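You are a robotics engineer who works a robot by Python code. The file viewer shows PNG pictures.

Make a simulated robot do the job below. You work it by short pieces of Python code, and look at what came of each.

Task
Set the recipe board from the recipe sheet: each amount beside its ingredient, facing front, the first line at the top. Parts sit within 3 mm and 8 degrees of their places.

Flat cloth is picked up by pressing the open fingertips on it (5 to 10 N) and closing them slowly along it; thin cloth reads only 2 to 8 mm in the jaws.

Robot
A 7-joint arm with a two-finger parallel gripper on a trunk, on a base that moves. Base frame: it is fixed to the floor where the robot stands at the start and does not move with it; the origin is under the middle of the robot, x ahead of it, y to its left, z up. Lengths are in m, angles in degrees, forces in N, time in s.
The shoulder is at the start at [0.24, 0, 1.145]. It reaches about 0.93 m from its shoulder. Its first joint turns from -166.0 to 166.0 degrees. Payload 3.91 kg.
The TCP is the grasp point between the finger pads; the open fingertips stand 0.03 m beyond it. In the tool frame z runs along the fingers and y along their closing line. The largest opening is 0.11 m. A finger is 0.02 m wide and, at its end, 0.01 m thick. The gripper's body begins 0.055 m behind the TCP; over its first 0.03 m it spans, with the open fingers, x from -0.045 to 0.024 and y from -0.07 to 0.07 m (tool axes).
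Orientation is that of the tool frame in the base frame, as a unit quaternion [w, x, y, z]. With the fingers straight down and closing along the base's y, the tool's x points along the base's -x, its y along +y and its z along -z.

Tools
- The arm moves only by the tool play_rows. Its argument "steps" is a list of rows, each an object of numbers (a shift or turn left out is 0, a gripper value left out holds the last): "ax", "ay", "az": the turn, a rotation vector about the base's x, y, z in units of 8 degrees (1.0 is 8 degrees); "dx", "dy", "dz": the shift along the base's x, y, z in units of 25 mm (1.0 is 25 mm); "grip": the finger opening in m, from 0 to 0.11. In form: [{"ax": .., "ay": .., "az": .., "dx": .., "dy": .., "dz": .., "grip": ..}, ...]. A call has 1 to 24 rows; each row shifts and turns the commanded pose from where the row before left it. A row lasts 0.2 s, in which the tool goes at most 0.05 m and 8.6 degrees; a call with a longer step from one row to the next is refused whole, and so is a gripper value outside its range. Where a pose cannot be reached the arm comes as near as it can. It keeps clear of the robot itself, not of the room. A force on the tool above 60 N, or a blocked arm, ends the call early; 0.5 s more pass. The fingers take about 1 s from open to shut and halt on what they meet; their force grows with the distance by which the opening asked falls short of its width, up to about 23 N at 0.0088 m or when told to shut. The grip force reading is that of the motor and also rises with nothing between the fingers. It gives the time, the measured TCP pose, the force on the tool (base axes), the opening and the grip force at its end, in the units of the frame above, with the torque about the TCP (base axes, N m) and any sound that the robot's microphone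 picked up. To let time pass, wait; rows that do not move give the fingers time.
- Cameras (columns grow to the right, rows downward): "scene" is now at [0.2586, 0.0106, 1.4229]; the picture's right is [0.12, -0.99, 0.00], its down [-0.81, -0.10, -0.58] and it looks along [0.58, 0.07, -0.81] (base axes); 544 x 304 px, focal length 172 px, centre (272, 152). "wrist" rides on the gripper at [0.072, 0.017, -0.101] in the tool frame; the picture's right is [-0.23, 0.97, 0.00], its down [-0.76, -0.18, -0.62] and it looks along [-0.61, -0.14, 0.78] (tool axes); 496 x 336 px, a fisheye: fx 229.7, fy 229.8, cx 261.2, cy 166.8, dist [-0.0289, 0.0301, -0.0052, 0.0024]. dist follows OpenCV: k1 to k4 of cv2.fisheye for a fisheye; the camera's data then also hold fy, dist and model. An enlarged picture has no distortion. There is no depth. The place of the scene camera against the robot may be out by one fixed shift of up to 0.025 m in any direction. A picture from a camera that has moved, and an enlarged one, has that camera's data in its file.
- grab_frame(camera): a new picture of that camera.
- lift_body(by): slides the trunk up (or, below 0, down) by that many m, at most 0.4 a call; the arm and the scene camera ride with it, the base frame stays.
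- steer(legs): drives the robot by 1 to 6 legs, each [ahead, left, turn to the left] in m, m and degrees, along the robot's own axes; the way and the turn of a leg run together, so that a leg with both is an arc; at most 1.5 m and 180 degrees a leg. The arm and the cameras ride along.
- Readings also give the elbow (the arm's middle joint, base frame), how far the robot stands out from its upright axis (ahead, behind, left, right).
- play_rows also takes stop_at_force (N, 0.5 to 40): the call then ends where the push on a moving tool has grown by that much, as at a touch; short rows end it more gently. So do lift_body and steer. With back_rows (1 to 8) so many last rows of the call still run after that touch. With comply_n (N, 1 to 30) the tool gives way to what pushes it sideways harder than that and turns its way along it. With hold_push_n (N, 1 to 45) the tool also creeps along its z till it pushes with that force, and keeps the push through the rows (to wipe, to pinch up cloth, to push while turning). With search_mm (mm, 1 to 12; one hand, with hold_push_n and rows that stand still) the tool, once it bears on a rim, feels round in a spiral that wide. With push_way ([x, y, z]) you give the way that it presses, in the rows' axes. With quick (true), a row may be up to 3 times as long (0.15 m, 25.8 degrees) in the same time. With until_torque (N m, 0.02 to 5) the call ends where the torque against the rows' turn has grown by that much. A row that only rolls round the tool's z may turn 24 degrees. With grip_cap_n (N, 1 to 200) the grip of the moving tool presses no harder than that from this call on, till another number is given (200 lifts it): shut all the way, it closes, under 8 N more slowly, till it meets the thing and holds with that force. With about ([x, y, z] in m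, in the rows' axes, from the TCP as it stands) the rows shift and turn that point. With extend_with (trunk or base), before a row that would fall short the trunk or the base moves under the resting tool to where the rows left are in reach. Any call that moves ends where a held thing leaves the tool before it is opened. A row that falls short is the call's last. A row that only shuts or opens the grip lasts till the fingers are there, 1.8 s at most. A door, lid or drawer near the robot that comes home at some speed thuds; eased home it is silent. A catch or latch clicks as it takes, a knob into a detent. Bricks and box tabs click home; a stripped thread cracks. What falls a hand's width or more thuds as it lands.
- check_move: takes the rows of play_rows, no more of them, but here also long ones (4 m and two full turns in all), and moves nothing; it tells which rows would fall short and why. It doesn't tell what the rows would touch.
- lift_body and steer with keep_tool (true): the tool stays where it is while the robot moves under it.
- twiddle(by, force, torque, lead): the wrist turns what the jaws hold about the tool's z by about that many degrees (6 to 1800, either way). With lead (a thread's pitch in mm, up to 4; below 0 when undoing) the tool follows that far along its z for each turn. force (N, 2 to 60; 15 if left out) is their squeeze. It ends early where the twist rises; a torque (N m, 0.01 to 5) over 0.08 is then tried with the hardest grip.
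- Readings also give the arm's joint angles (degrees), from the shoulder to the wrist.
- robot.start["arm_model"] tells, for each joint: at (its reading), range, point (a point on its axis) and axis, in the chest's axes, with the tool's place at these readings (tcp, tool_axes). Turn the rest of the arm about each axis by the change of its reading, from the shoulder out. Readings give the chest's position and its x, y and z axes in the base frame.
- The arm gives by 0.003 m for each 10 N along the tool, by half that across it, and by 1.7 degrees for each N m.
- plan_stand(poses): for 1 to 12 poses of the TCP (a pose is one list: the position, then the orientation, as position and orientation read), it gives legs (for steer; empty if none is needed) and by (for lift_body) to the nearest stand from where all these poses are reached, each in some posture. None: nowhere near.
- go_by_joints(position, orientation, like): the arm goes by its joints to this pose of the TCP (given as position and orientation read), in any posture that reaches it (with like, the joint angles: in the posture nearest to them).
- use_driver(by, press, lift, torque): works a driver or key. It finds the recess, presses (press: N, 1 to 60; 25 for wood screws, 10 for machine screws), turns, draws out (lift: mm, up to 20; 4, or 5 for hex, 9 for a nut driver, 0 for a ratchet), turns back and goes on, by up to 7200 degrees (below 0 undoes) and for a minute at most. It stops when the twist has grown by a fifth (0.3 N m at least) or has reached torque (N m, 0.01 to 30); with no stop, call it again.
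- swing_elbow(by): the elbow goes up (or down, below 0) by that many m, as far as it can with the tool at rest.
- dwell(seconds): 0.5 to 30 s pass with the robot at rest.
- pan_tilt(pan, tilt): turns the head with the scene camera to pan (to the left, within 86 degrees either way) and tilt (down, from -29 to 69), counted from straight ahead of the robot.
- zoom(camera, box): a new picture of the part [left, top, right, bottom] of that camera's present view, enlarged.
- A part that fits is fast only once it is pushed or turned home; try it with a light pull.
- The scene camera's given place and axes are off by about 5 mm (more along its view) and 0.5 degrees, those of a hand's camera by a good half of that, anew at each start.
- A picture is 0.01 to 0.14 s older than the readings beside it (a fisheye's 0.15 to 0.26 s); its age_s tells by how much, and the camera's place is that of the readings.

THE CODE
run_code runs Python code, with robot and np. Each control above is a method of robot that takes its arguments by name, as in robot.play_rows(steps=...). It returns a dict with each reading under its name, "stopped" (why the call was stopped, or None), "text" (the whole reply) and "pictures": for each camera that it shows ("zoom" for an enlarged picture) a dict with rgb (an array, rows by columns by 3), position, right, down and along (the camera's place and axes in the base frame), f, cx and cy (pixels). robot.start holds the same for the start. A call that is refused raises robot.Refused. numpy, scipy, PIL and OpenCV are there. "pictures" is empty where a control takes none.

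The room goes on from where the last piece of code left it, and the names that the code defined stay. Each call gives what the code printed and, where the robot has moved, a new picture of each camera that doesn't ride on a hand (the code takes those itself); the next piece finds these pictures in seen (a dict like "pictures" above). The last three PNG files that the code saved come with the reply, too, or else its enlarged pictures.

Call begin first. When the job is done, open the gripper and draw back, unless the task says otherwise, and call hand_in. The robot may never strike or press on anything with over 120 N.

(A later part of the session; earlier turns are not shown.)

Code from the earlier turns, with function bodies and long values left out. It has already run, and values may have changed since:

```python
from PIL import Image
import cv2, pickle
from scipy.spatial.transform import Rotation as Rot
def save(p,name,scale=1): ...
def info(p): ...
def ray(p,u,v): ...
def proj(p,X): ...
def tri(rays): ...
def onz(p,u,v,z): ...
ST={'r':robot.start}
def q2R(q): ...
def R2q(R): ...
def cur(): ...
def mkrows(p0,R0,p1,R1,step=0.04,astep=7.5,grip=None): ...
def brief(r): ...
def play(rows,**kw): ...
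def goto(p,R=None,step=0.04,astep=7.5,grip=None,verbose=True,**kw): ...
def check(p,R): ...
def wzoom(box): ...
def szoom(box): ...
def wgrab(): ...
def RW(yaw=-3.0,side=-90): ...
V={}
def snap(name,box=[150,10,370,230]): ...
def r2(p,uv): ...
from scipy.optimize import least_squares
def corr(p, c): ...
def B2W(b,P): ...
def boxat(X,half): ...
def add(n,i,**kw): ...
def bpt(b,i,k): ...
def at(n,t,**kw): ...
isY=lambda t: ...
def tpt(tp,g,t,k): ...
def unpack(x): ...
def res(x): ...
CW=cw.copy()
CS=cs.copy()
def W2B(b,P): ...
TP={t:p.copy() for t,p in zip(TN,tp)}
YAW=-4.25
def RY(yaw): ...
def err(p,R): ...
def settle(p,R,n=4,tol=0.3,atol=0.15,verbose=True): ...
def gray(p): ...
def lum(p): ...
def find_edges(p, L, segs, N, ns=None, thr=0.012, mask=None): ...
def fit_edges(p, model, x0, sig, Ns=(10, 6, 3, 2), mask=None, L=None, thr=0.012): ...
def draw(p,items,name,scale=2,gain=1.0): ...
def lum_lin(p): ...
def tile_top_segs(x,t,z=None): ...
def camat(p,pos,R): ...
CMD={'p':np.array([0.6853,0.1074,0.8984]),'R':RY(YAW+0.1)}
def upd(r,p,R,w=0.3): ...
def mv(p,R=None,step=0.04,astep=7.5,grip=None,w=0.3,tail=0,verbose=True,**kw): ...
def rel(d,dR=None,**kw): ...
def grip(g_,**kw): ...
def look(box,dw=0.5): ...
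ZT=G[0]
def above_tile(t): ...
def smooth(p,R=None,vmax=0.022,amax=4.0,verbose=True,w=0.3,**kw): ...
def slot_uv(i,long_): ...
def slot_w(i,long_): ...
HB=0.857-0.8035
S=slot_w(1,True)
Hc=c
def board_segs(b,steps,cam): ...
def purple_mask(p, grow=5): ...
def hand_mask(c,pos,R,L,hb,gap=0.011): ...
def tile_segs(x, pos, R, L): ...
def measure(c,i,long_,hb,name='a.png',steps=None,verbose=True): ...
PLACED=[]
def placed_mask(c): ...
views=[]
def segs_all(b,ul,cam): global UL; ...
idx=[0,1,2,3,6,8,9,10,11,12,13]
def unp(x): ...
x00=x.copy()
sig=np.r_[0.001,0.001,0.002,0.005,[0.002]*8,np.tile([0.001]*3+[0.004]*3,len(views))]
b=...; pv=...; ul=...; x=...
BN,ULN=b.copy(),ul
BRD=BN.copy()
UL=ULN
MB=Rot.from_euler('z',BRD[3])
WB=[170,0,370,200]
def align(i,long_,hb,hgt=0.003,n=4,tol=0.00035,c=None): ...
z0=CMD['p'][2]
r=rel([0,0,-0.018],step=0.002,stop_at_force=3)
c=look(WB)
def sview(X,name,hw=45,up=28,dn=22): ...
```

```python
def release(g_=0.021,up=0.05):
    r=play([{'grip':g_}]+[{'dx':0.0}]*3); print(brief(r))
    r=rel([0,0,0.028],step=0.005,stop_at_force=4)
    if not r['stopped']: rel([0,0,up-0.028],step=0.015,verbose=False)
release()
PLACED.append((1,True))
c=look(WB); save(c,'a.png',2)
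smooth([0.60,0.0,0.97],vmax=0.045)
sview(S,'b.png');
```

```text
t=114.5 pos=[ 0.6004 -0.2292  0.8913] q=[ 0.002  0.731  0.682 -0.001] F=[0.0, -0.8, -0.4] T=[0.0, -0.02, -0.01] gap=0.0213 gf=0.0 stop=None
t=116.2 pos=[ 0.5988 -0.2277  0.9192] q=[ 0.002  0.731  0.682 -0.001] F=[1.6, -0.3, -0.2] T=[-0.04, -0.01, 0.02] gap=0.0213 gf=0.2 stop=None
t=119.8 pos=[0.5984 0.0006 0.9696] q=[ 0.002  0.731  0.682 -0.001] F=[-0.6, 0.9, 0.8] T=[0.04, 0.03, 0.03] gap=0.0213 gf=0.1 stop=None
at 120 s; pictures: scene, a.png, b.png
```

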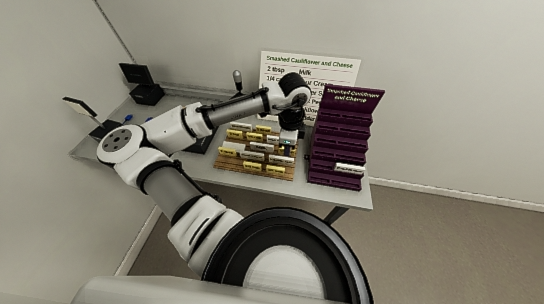

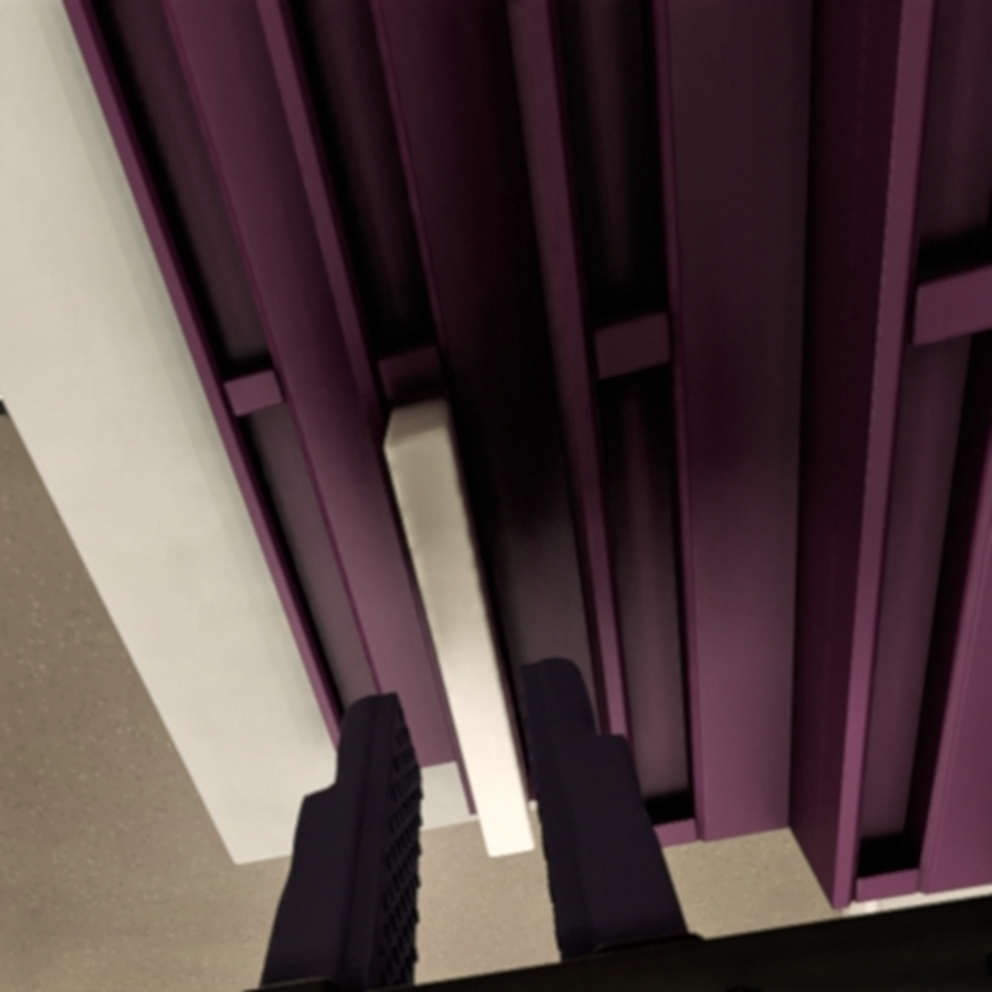

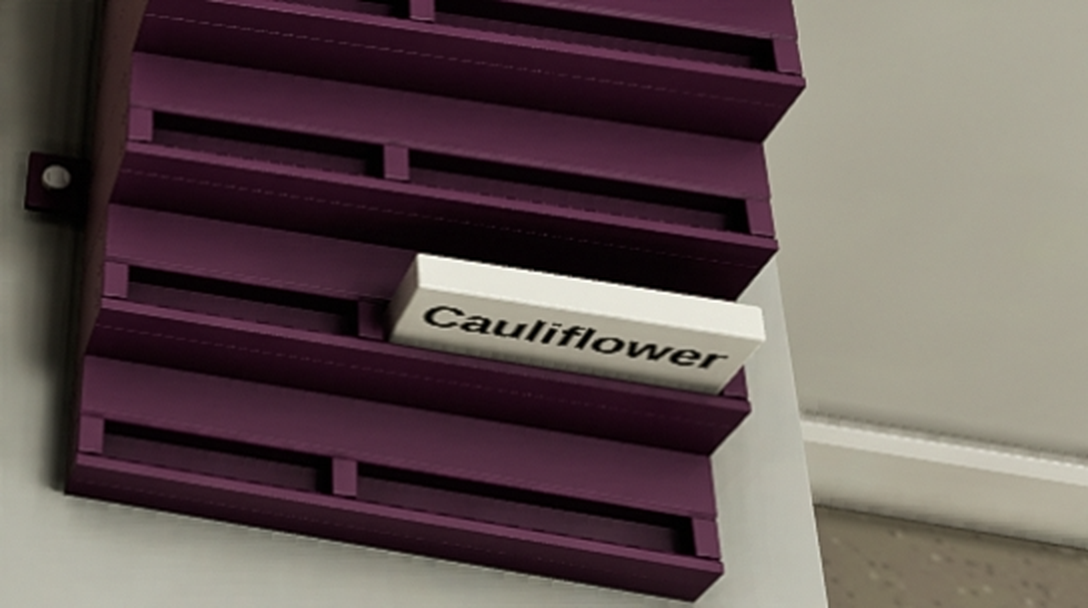

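```python
ZB=0.8040
HELD={}
def pick(t,dz=0.008,opening=0.028):
    P=np.array([TP[t][0],TP[t][1],ZT+0.05])
    play([{'grip':opening}])
    smooth([P[0],P[1],max(min(CMD['p'][2],0.97),P[2]+0.02)],RY(YAW),vmax=0.045,verbose=False)
    smooth(P,RY(YAW),vmax=0.025,verbose=False)
    c=look([190,20,360,190])
    x,E,rms=fit_edges(c,lambda x:(c,tile_top_segs(x,t)),TP[t],[0.003,0.003,0.02],L=lum_lin(c))
    print(t,'seen',x[:2],round(np.degrees(x[2]),2),'prior',TP[t][:2],'rms %.2f'%rms,len(E))
    draw(c,[(c,tile_top_segs(x,t),E,(0,255,0))],'c.png')
    assert np.abs(x[:2]-TP[t][:2]).max()<0.004 and len(E)>35
    xy=0.5*(x[:2]+TP[t][:2]); xy[0]=x[0]
    r=mv([xy[0],xy[1],ZT+dz],step=0.012,stop_at_force=4,w=0,verbose=False); assert not r['stopped']
    r=grip(0.0); r=robot.dwell(seconds=0.5); ST['r']=r
    assert 0.009<r['finger_gap']<0.013
    HELD['hb']=0.5*(r['position'][2]+CMD['p'][2])-ZB; HELD['t']=t
    r=rel([0,0,0.015],step=0.003,verbose=False); assert not r['stopped']
    r=smooth(CMD['p']+[0,0,0.055],vmax=0.009); assert not r['stopped'] and r['finger_gap']>0.009
    print('hb',HELD['hb'])
def carry(i,long_):
    S=slot_w(i,long_)+[0.0015,0,0.001]; hb=HELD['hb']; R=RY(np.degrees(BRD[3]))
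    zt=max(CMD['p'][2],S[2]+hb+0.045)
    side=B2W(BRD,[slot_uv(i,long_)[0],0.085,0])[0]
    r=smooth([side[0],side[1],zt],R,verbose=False); assert not r['stopped']
    r=smooth([S[0],S[1],zt],R,verbose=False); assert not r['stopped']
    r=smooth([S[0],S[1],S[2]+hb+0.010],vmax=0.01); assert not r['stopped']
def insert(i,long_,depth=0.018):
    z0=CMD['p'][2]
    r=rel([0,0,-depth],step=0.002,stop_at_force=3)
    sank=z0-r['position'][2]
    c=look(WB); print('sank',round(sank*1e3,1),'mean F',ST['r'].get('mean force'))
    ends,xt,xb=measure(c,i,long_,HELD['hb'],name='b.png')
    return sank,ends
pick('Black Pepper')
carry(2,True)
ok,ends,xt=align(2,True,HELD['hb'])
```

```text
Black Pepper seen [0.7328 0.0441] -4.33 prior [0.7324 0.0422] rms 0.75 60
t=126.5 pos=[0.7329 0.0426 0.8566] q=[0.003 0.732 0.681 0.001] F=[0.8, -0.2, -0.5] T=[0.01, 0.0, 0.0] gap=0.0111 gf=22.9 stop=None
t=130.7 pos=[0.7329 0.0432 0.9251] q=[0.002 0.732 0.681 0.   ] F=[-1.0, 0.1, -0.4] T=[-0.01, 0.04, 0.02] gap=0.0111 gf=22.6 stop=None
hb 0.052432360384787935
t=137.7 pos=[ 0.6408 -0.2348  0.9439] q=[0.002 0.735 0.678 0.001] F=[0.7, -1.1, 0.2] T=[-0.01, 0.01, 0.0] gap=0.0111 gf=23.6 stop=None
pose corr mm [-1.44  0.27 -0.78] deg [ 0.07  0.15 -0.15] rms 0.72 n 190 | tile in hand [ 0.06  0.08 52.89] [ 0.13 -0.32  0.08] rms 0.41 n 66
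  bottom ends off slot (u,v,w) mm: left [0.66 0.3  9.56] right [ 0.08  0.3  10.04]
pose corr mm [-2.02  0.38 -1.17] deg [ 0.04  0.22 -0.17] rms 0.74 n 182 | tile in hand [ 0.02  0.08 52.86] [ 0.12 -0.34  0.06] rms 0.39 n 60
  bottom ends off slot (u,v,w) mm: left [-0.37 -0.    2.36] right [-0.94 -0.    2.92]
aligned
at 139 s; pictures: scene, c.png, a.png
```

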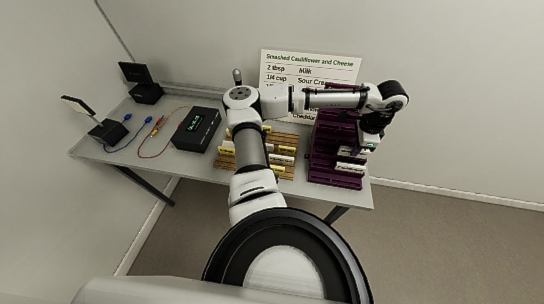

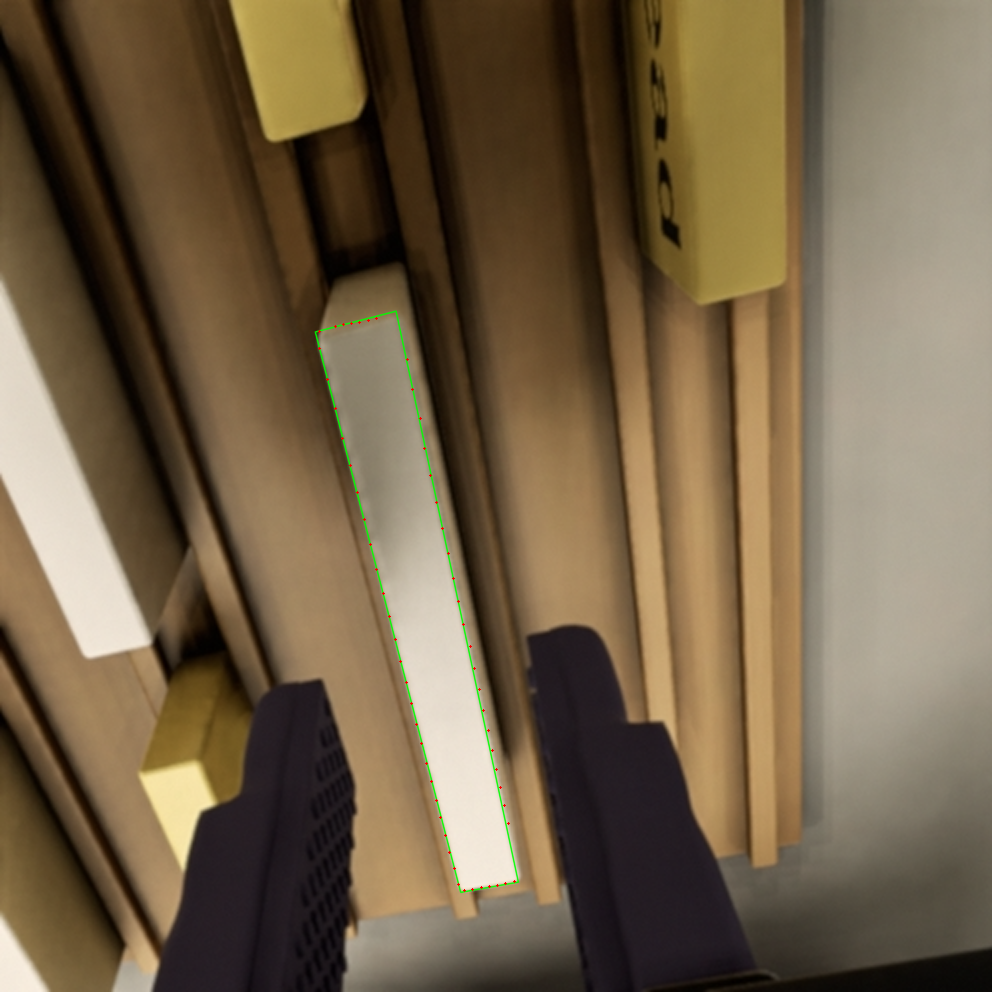

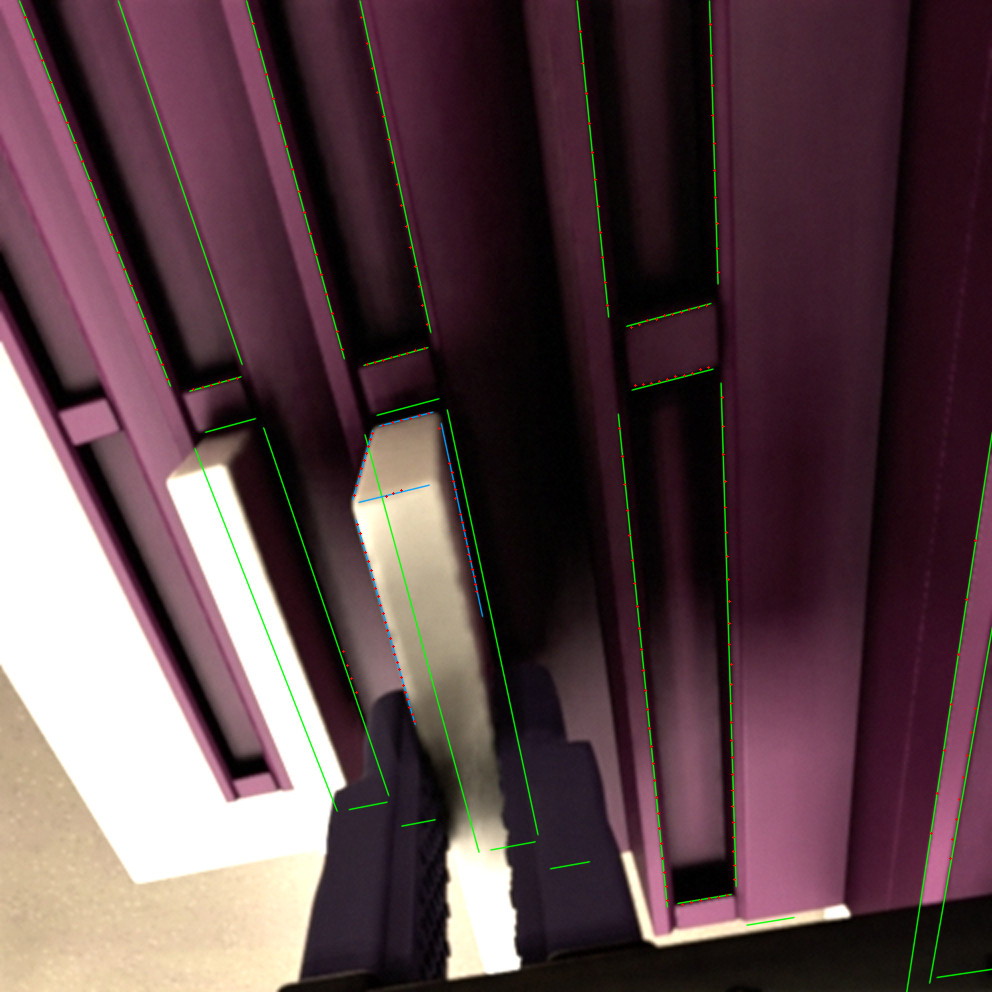

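```python
def finish(i,long_,**kw):
    sank,ends=insert(i,long_)
    if ends[:,2].max()<-0.011 and sank>0.012:
        release(**kw); PLACED.append((i,long_))
        S=slot_w(i,long_)
        smooth(CMD['p']+[-0.02,0,0.015],vmax=0.02,verbose=False)
        side=B2W(BRD,[min(slot_uv(i,long_)[0]-0.02,0.15),0.12,0])[0]
        smooth([side[0],side[1],CMD['p'][2]],vmax=0.045,verbose=False)
        sview(S,'a.png'); return True
    print('NOT SEATED'); return False
rel(MB.apply([0.0005,0,0]),verbose=False)
finish(2,True)
```

```text
t=142.4 pos=[ 0.6396 -0.2356  0.9205] q=[0.001 0.734 0.679 0.   ] F=[0.2, 1.1, 1.4] T=[-0.04, 0.01, 0.05] gap=0.0111 gf=22.6 stop=stopped in row 10: the force on the tool changed by as much as was asked; the commanded pose now lies on the row's line, as far along as the tool got
sank 16.5 mean F [0.25, 0.62, 0.32]
pose corr mm [-1.49  0.81 -1.09] deg [-0.02  0.25 -0.16] rms 0.73 n 145 | tile in hand [ 0.35  0.31 52.49] [-0.04 -0.32  0.03] rms 0.63 n 39
  bottom ends off slot (u,v,w) mm: left [  0.33  -0.03 -13.74] right [ -0.16  -0.02 -13.09]
t=144.3 pos=[ 0.6396 -0.2359  0.9206] q=[0.001 0.735 0.678 0.   ] F=[-0.7, -0.2, -0.6] T=[-0.04, -0.02, -0.01] gap=0.0215 gf=0.0 stop=None
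t=145.9 pos=[ 0.6407 -0.2359  0.9494] q=[0.001 0.735 0.678 0.   ] F=[-0.1, -0.5, 0.7] T=[0.03, 0.01, 0.01] gap=0.0215 gf=0.0 stop=None
at 150 s; pictures: scene, b.png, a.png
```

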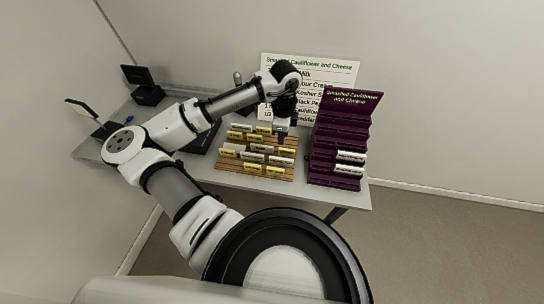

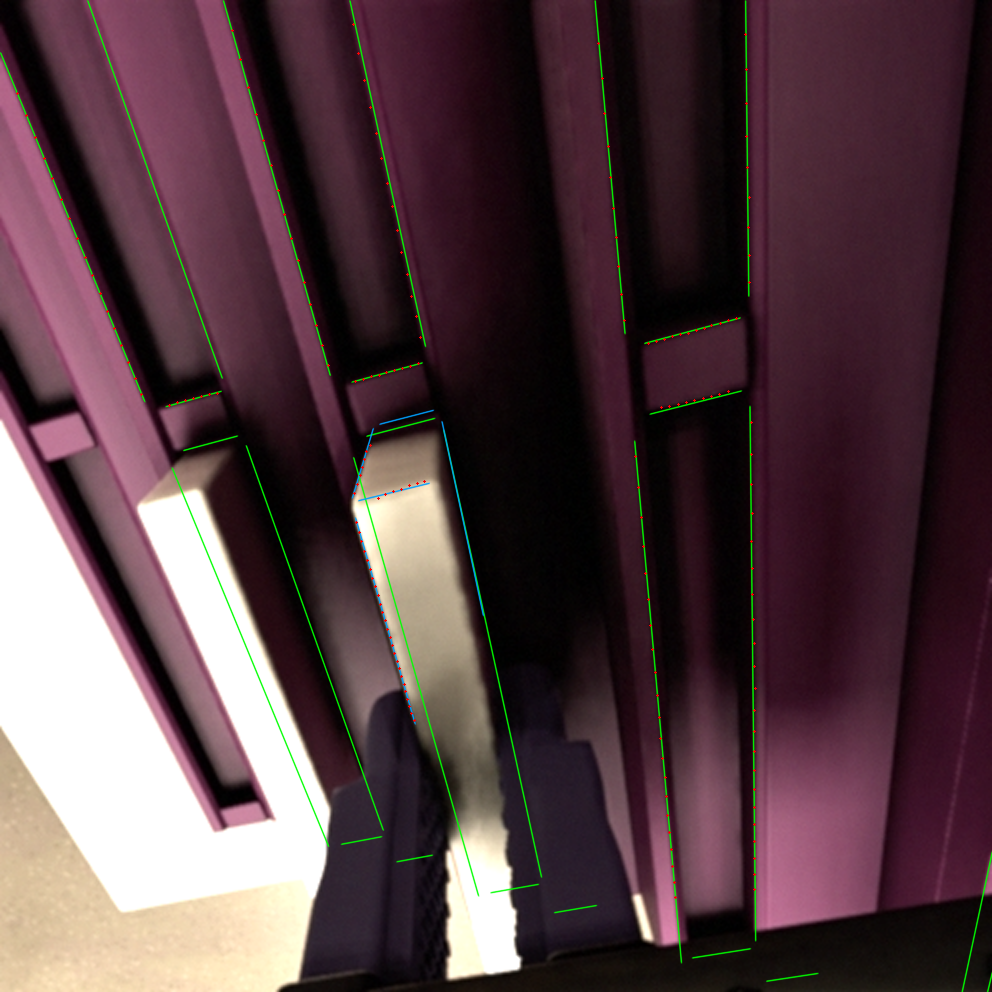

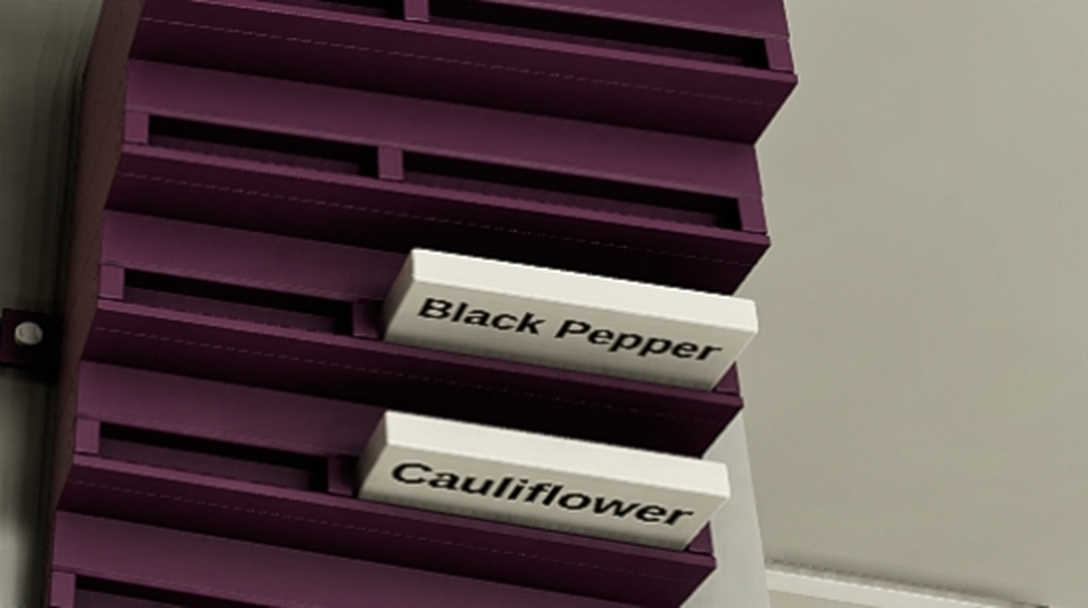

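```python
pick('Kosher Salt')
carry(3,True)
ok,ends,xt=align(3,True,HELD['hb'])
sview(slot_w(3,True)+[0.02,0,0.06],'b.png',hw=60,up=40,dn=35);
```

```text
Kosher Salt seen [0.6318 0.0209] -4.05 prior [0.6305 0.0196] rms 0.74 65
t=156.8 pos=[0.6337 0.0206 0.8558] q=[0.001 0.733 0.681 0.001] F=[-0.9, -0.1, -0.4] T=[-0.03, 0.0, -0.01] gap=0.0111 gf=22.6 stop=None
t=161.0 pos=[0.632  0.0208 0.9251] q=[0.    0.733 0.681 0.002] F=[0.2, 0.6, -0.3] T=[0.0, -0.01, 0.0] gap=0.011 gf=22.7 stop=None
hb 0.05203236038478787
t=168.2 pos=[ 0.679  -0.2376  0.974 ] q=[0.001 0.733 0.681 0.001] F=[-0.6, -0.4, -0.9] T=[0.0, 0.03, 0.0] gap=0.011 gf=22.8 stop=None
pose corr mm [-2.39 -0.29  0.22] deg [ 0.12  0.27 -0.04] rms 0.77 n 198 | tile in hand [-0.55  0.23 52.24] [ 0.1  -0.12  0.08] rms 0.44 n 68
  bottom ends off slot (u,v,w) mm: left [-0.93 -0.86 11.2 ] right [-1.1  -0.86 11.21]
pose corr mm [-1.58  0.08  0.23] deg [ 0.12  0.23 -0.02] rms 0.75 n 178 | tile in hand [-0.67  0.12 52.5 ] [ 0.18 -0.21  0.05] rms 0.47 n 57
  bottom ends off slot (u,v,w) mm: left [0.75 0.32 2.67] right [0.65 0.32 2.82]
pose corr mm [-2.03  0.2   0.15] deg [ 0.08  0.26 -0.06] rms 0.76 n 181 | tile in hand [-0.71  0.06 52.64] [ 0.21 -0.21  0.06] rms 0.45 n 60
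  bottom ends off slot (u,v,w) mm: left [-0.34  0.06  2.42] right [-0.52  0.06  2.64]
aligned
at 171 s; pictures: scene, c.png, a.png, b.png
```

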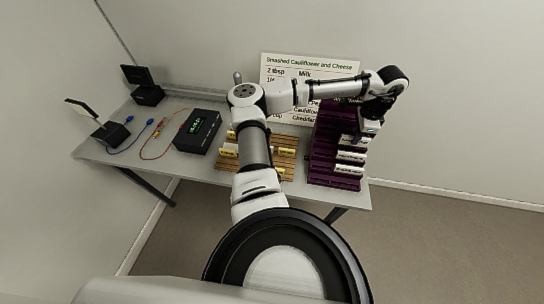

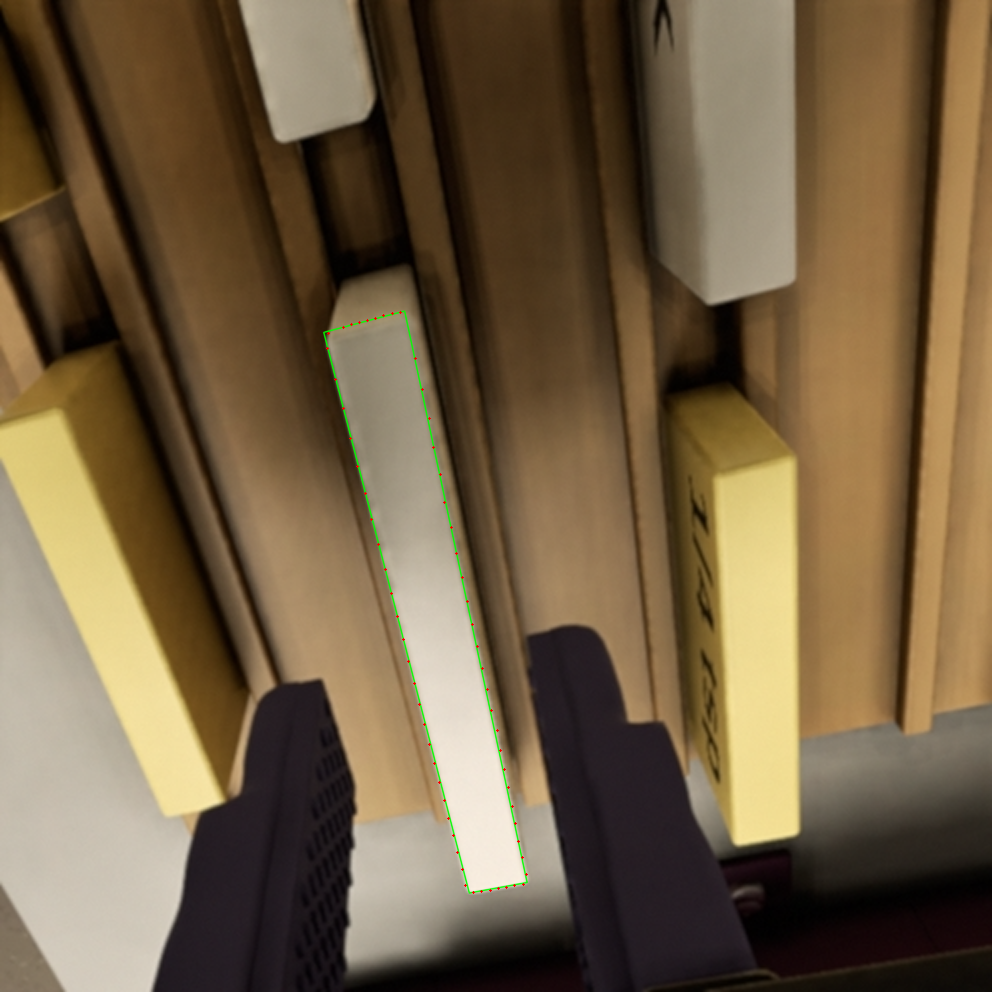

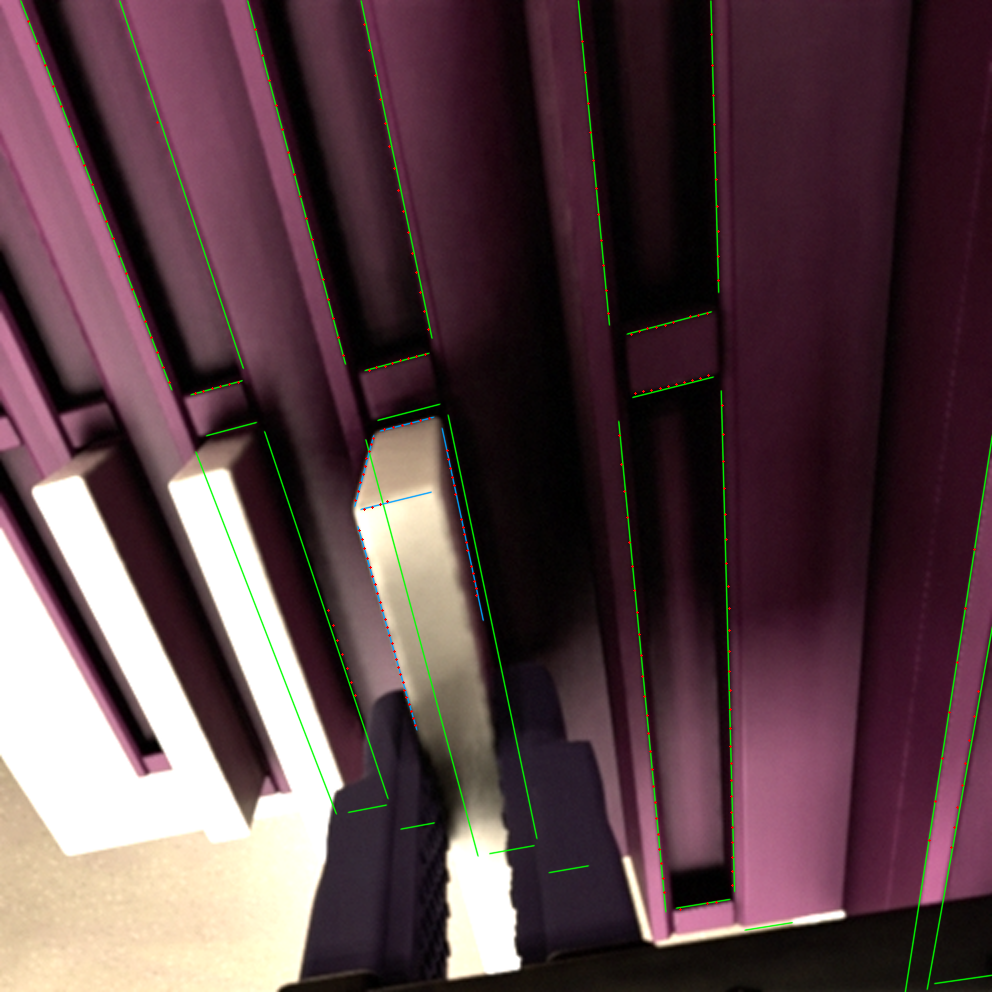

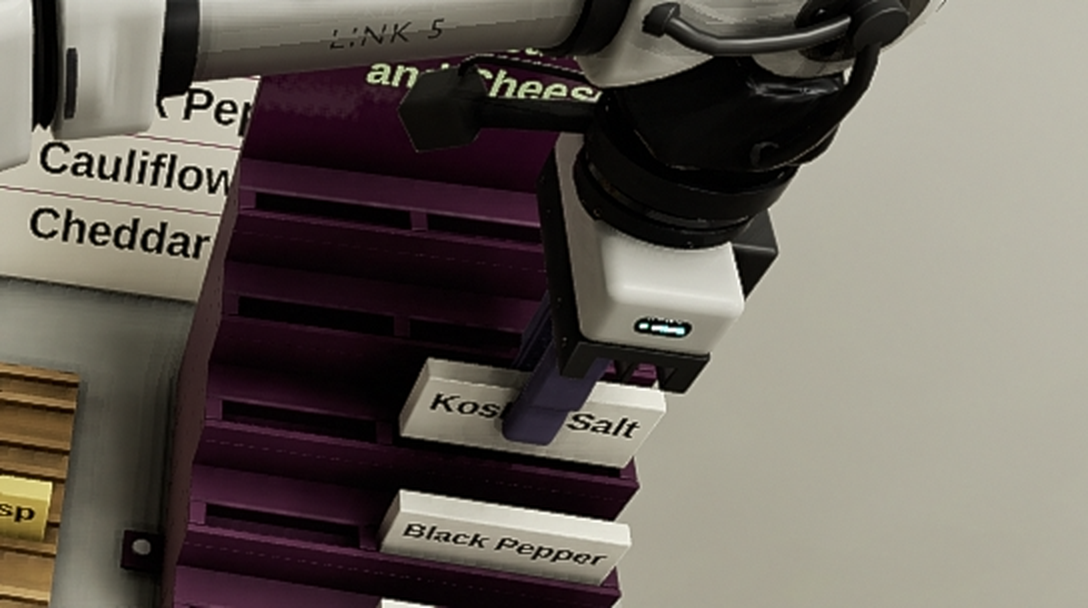

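```python
finish(3,True)
# sign top corners from corrected pictures
s3=corr(V['s3'],CS)
for nm,uv in [('TLf',(184,135)),('TRf',(909,212)),('TLb',(182,112)),('TRb',(903,188))]:
    o,d=r2(s3,uv); ob=W2B(BRD,o)[0]; db=MB.inv().apply(d)
    for u_ in ((0.238,0.24) if nm[-1]=='f' else (0.25,0.252)): print(nm,ob+db*(u_-ob[0])/db[0])
for nm,uv in [('BL',(106,405)),('BR',(744,483))]:
    o,d=r2(s3,uv); ob=W2B(BRD,o)[0]; db=MB.inv().apply(d); print(nm,ob+db*(0.15-ob[2])/db[2])
print(W2B(BRD,onz(corr(V['b0'],CW),283/2,845/2,BRD[2]+0.15)),W2B(BRD,onz(corr(V['b0'],CW),785/2,789/2,BRD[2]+0.15)))
# body extent in wrist picture, side view from the scene camera
smooth([0.62,0.06,1.05],RW(side=-90),vmax=0.04,verbose=False)
smooth([0.62,0.06,1.05],RW(yaw=0,side=0),amax=8,verbose=False)
play([{'grip':0.012}]); robot.dwell(seconds=0.5)
sz=sview(CMD['p']+[0,0,0.06],'c.png',hw=55,up=40,dn=35); szc=corr(sz,CS)
R=CMD['R']; im=np.array(Image.open('c.png'))
for y in (-0.07,-0.06,-0.05,0.05,0.06,0.07):
    for z in (-0.055,-0.075,-0.10):
        u,v=2*proj(szc,CMD['p']+R.apply([0.024,y,z]))[0]; cv2.circle(im,(int(u),int(v)),3,(255,0,0),-1)
for y in (-0.006,0.006):
    u,v=2*proj(szc,CMD['p']+R.apply([0.01,y,0.03]))[0]; cv2.circle(im,(int(u),int(v)),3,(0,255,0),-1)
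Image.fromarray(im).save('c.png')
```

```text
t=173.8 pos=[ 0.6801 -0.237   0.9502] q=[0.001 0.733 0.681 0.001] F=[-0.5, 0.1, 0.8] T=[-0.02, 0.0, -0.01] gap=0.011 gf=22.9 stop=stopped in row 10: the force on the tool changed by as much as was asked; the commanded pose now lies on the row's line, as far along as the tool got
sank 15.2 mean F [0.34, 0.05, 0.27]
pose corr mm [-1.8   0.19 -0.67] deg [ 0.1   0.31 -0.07] rms 0.79 n 160 | tile in hand [-0.23  0.36 52.09] [-0.02 -0.23  0.06] rms 0.46 n 35
  bottom ends off slot (u,v,w) mm: left [  0.39   0.51 -13.02] right [  0.19   0.51 -12.78]
t=175.7 pos=[ 0.6801 -0.237   0.9502] q=[0.001 0.733 0.681 0.001] F=[-0.7, 1.1, -0.6] T=[-0.01, 0.0, 0.02] gap=0.0209 gf=0.2 stop=None
t=177.3 pos=[ 0.6801 -0.237   0.9791] q=[0.001 0.733 0.681 0.001] F=[-0.3, 0.4, -0.4] T=[0.01, 0.02, 0.0] gap=0.0209 gf=0.1 stop=None
TLf [ 0.238  -0.0017  0.2473]
TLf [ 0.24   -0.002   0.2461]
TRf [ 0.238  -0.195   0.2466]
TRf [ 0.24   -0.196   0.2453]
TLb [ 0.25   -0.0011  0.2468]
TLb [ 0.252  -0.0014  0.2456]
TRb [ 0.25   -0.1959  0.246 ]
TRb [ 0.252  -0.1969  0.2448]
BL [ 0.2393 -0.0006  0.15  ]
BR [ 0.2381 -0.195   0.15  ]
[[ 0.2417 -0.1949  0.15  ]] [[ 0.242  -0.0004  0.15  ]]
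at 188 s; pictures: scene, b.png, a.png, c.png
```

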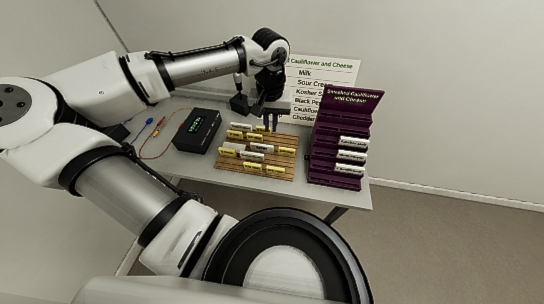

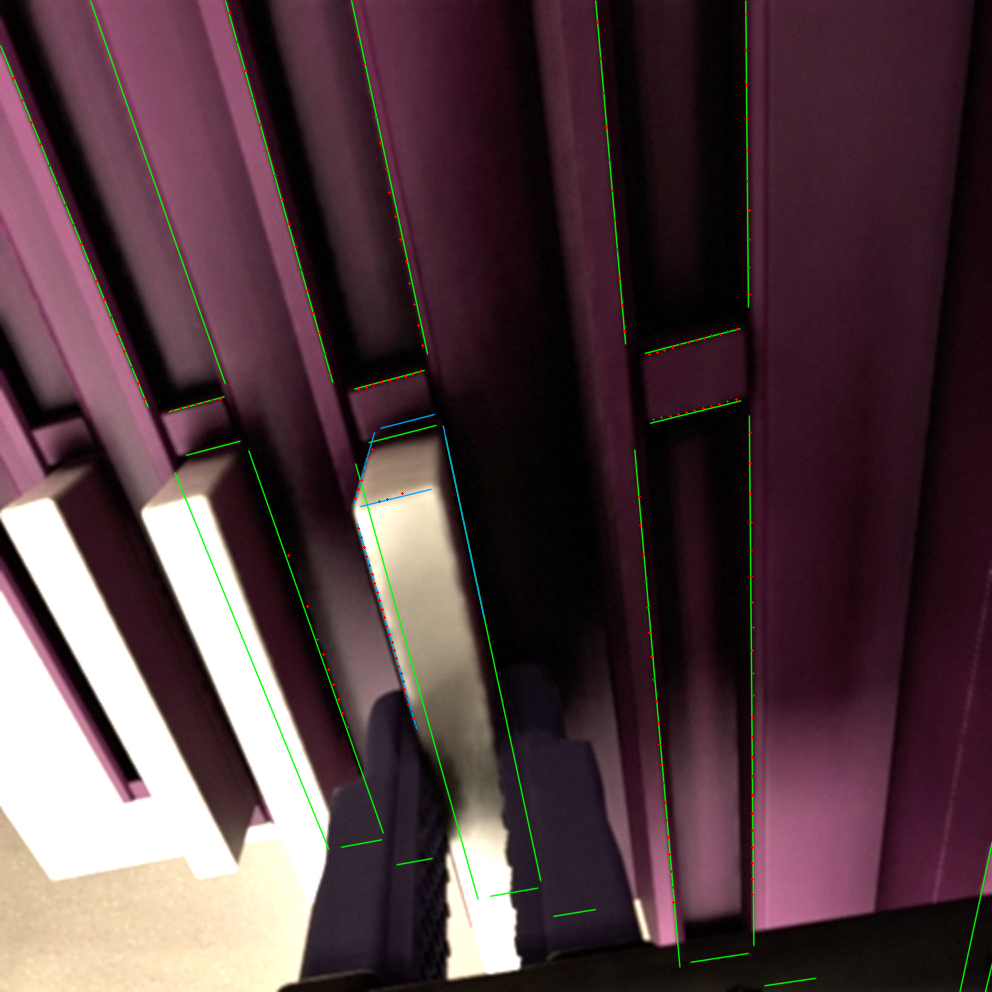

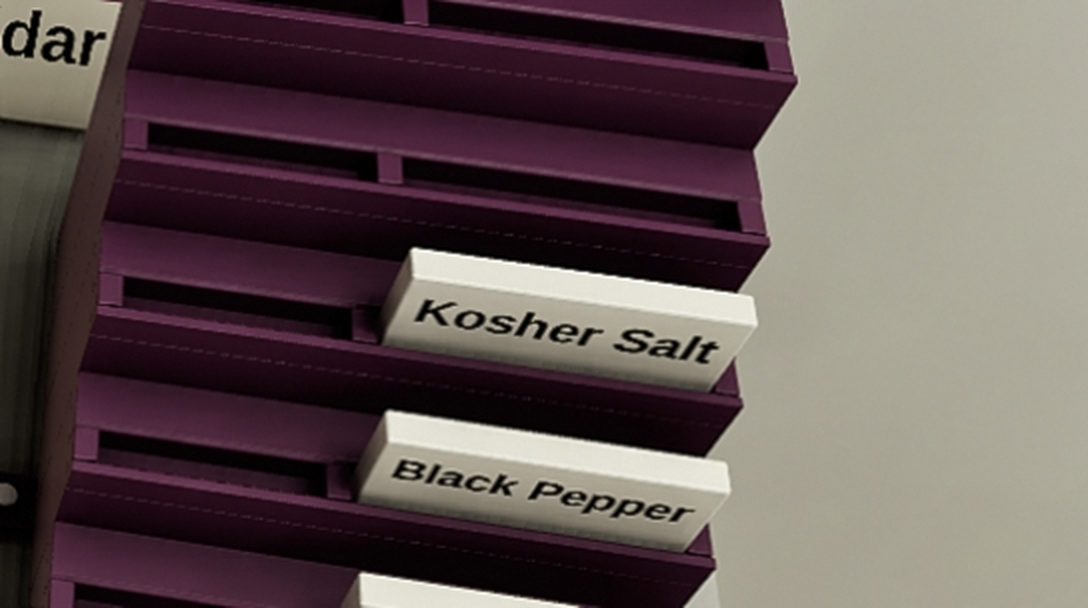

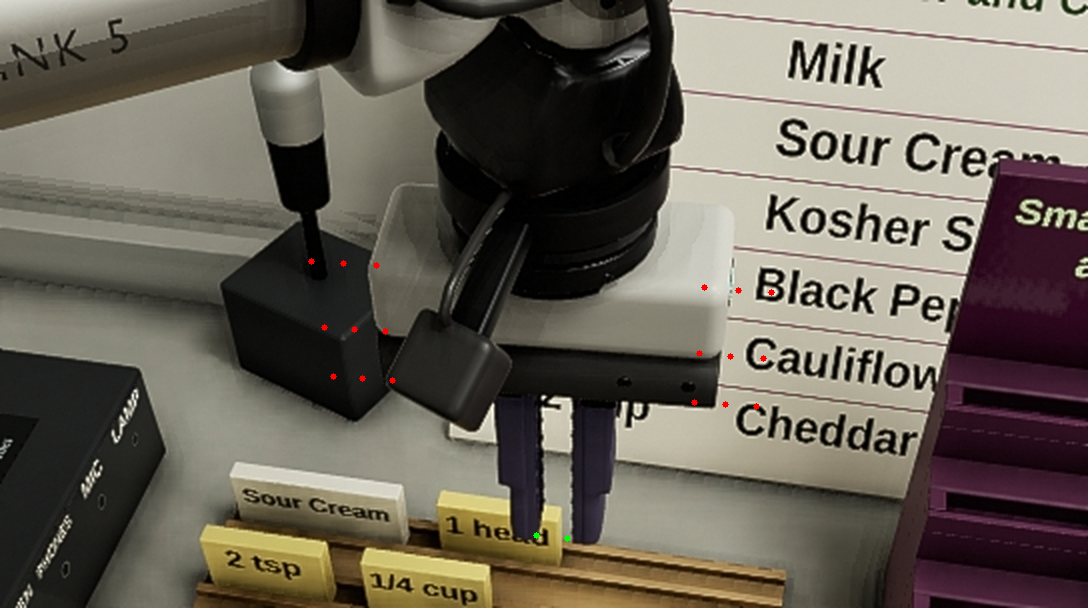

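```python
smooth([0.66,0.12,1.0],RY(YAW),amax=8,vmax=0.04,verbose=False)
pick('Sour Cream')
carry(4,True)
ok,ends,xt=align(4,True,HELD['hb'])
sview(slot_w(4,True)+[0.02,0,0.06],'b.png',hw=60,up=40,dn=35);
```

```text
Sour Cream seen [0.7955 0.2226] -4.23 prior [0.7958 0.2217] rms 0.76 61
t=199.2 pos=[0.7969 0.2211 0.8556] q=[-0.001  0.734  0.68   0.001] F=[0.5, -0.2, -0.3] T=[-0.01, 0.02, 0.0] gap=0.0112 gf=23.1 stop=None
t=203.5 pos=[0.7958 0.2225 0.9268] q=[-0.001  0.734  0.68   0.001] F=[-0.7, -0.1, 0.5] T=[0.03, -0.01, 0.02] gap=0.0111 gf=23.1 stop=None
hb 0.05193236038478788
t=212.7 pos=[ 0.7194 -0.2413  1.0018] q=[-0.001  0.734  0.68   0.001] F=[-0.2, 0.4, 0.4] T=[0.02, 0.01, 0.0] gap=0.0111 gf=23.5 stop=None
pose corr mm [-1.6   0.28 -1.31] deg [0.05 0.29 0.03] rms 0.73 n 157 | tile in hand [ 0.52  0.12 52.15] [ 0.12 -0.03  0.08] rms 0.44 n 71
  bottom ends off slot (u,v,w) mm: left [-0.19  0.59  9.07] right [-0.33  0.59  9.01]
pose corr mm [-1.18  0.16 -0.85] deg [0.26 0.16 0.07] rms 0.70 n 159 | tile in hand [ 0.42 -0.03 52.5 ] [ 0.22 -0.02  0.08] rms 0.47 n 57
  bottom ends off slot (u,v,w) mm: left [0.42 0.01 3.33] right [0.34 0.01 2.87]
aligned
at 214 s; pictures: scene, c.png, a.png, b.png
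```

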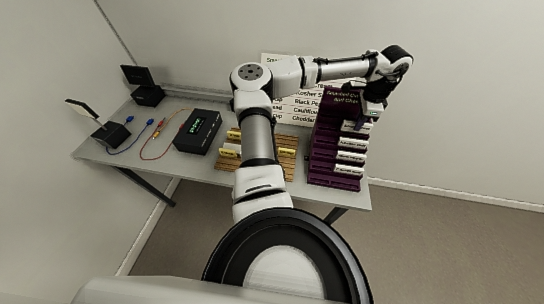

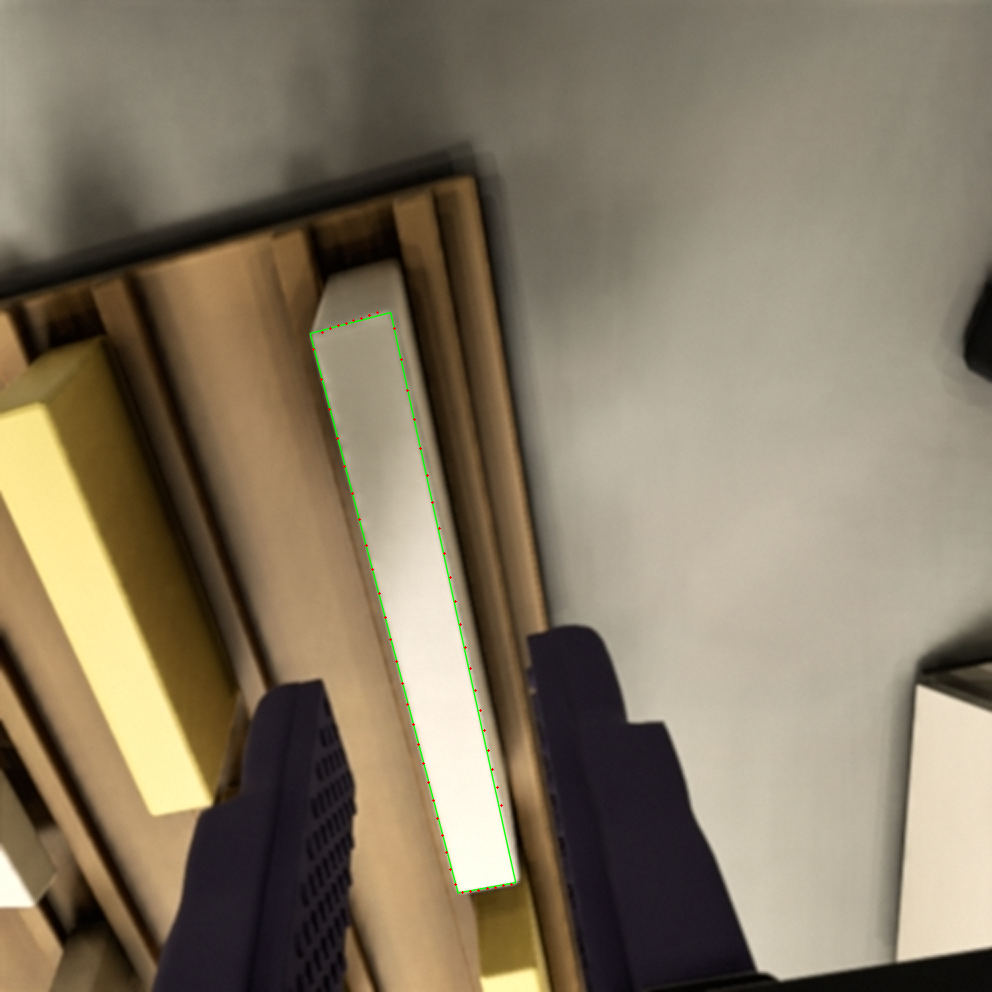

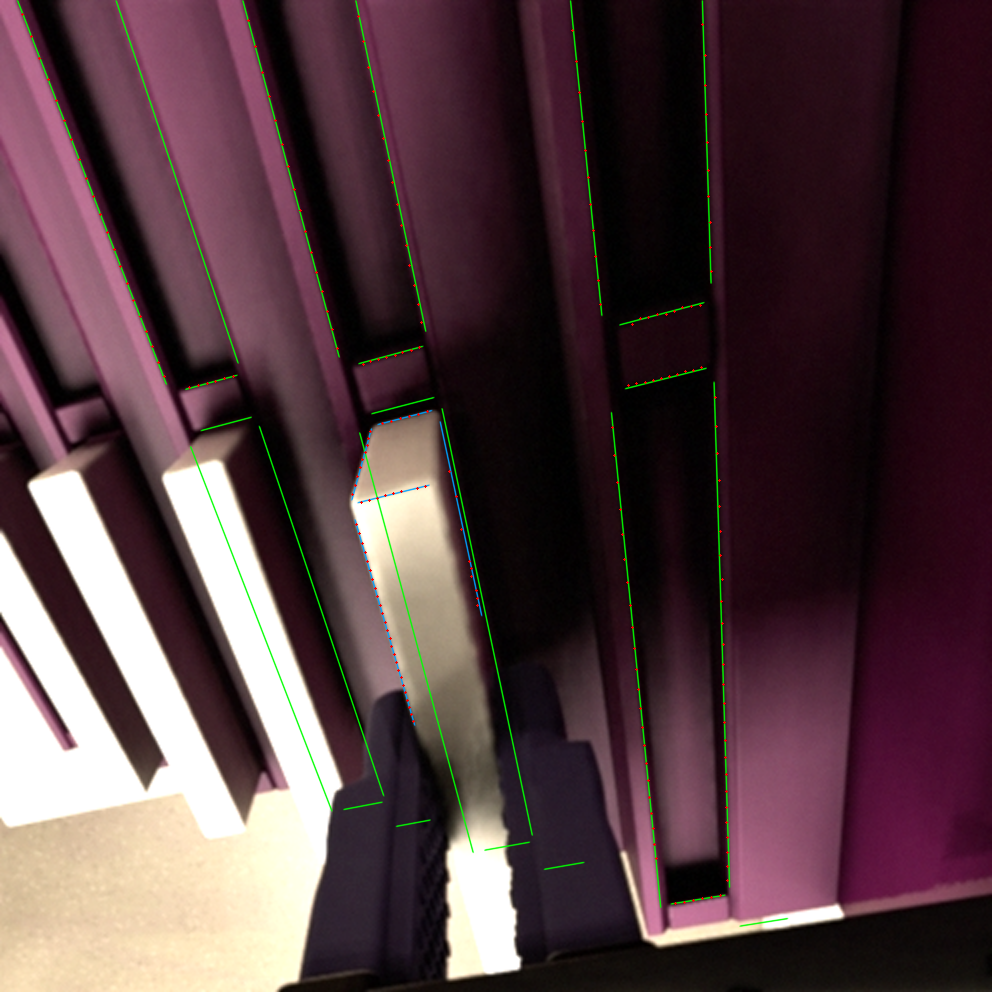

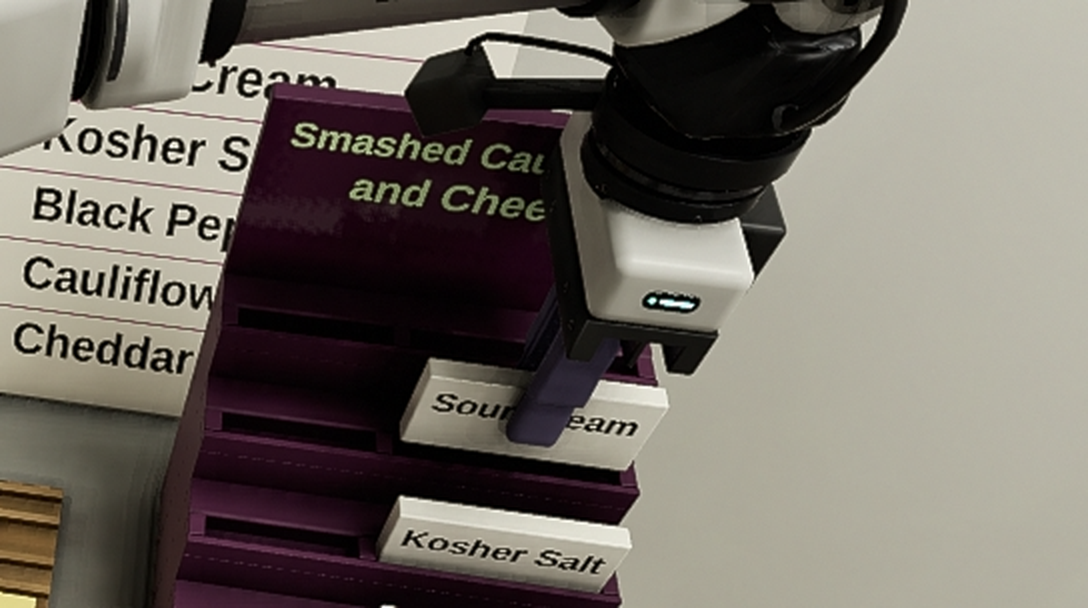

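```python
assert finish(4,True)
def carry(i,long_,hov=0.010):
    S=slot_w(i,long_)+[0.0017,0,0.001]; hb=HELD['hb']; R=RY(np.degrees(BRD[3]))
    zt=max(CMD['p'][2],S[2]+hb+0.045); du=-0.012 if i==5 else 0
    side=B2W(BRD,[slot_uv(i,long_)[0]+du,0.085,0])[0]
    r=smooth([side[0],side[1],zt],R,verbose=False); assert not r['stopped']
    r=smooth([S[0]+du,S[1],zt],R,verbose=False); assert not r['stopped']
    r=smooth([S[0],S[1],S[2]+hb+hov],vmax=0.008,**({'stop_at_force':4} if i==5 else {})); assert not r['stopped']
Image.open('a.png').save('d.png')
pick('Milk',dz=0.0105)
carry(5,True,hov=0.012)
c=look(WB); ends,xt,xb=measure(c,5,True,HELD['hb'],steps=[3,4,5])
sview(slot_w(5,True)+[0.02,0,0.06],'b.png',hw=60,up=40,dn=35);
```

```text
t=217.1 pos=[ 0.7208 -0.2418  0.9809] q=[-0.001  0.734  0.68   0.001] F=[-1.0, 0.9, 0.4] T=[0.02, 0.02, 0.01] gap=0.0111 gf=22.9 stop=stopped in row 10: the force on the tool changed by as much as was asked; the commanded pose now lies on the row's line, as far along as the tool got
sank 15.9 mean F [0.06, -0.48, 0.14]
pose corr mm [0.29 1.91 4.87] deg [-0.13  0.36  0.2 ] rms 0.51 n 72 | tile in hand [ 0.74  0.26 51.99] [-0.02 -0.24  0.06] rms 0.40 n 36
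  bottom ends off slot (u,v,w) mm: left [ 2.92  1.4  -6.86] right [ 3.12  1.4  -6.26]
NOT SEATED
Traceback (most recent call last):
  File "code36", line 2, in <module>
    assert finish(4,True)
           ~~~~~~^^^^^^^^
AssertionError
at 218 s; pictures: scene, b.png
```

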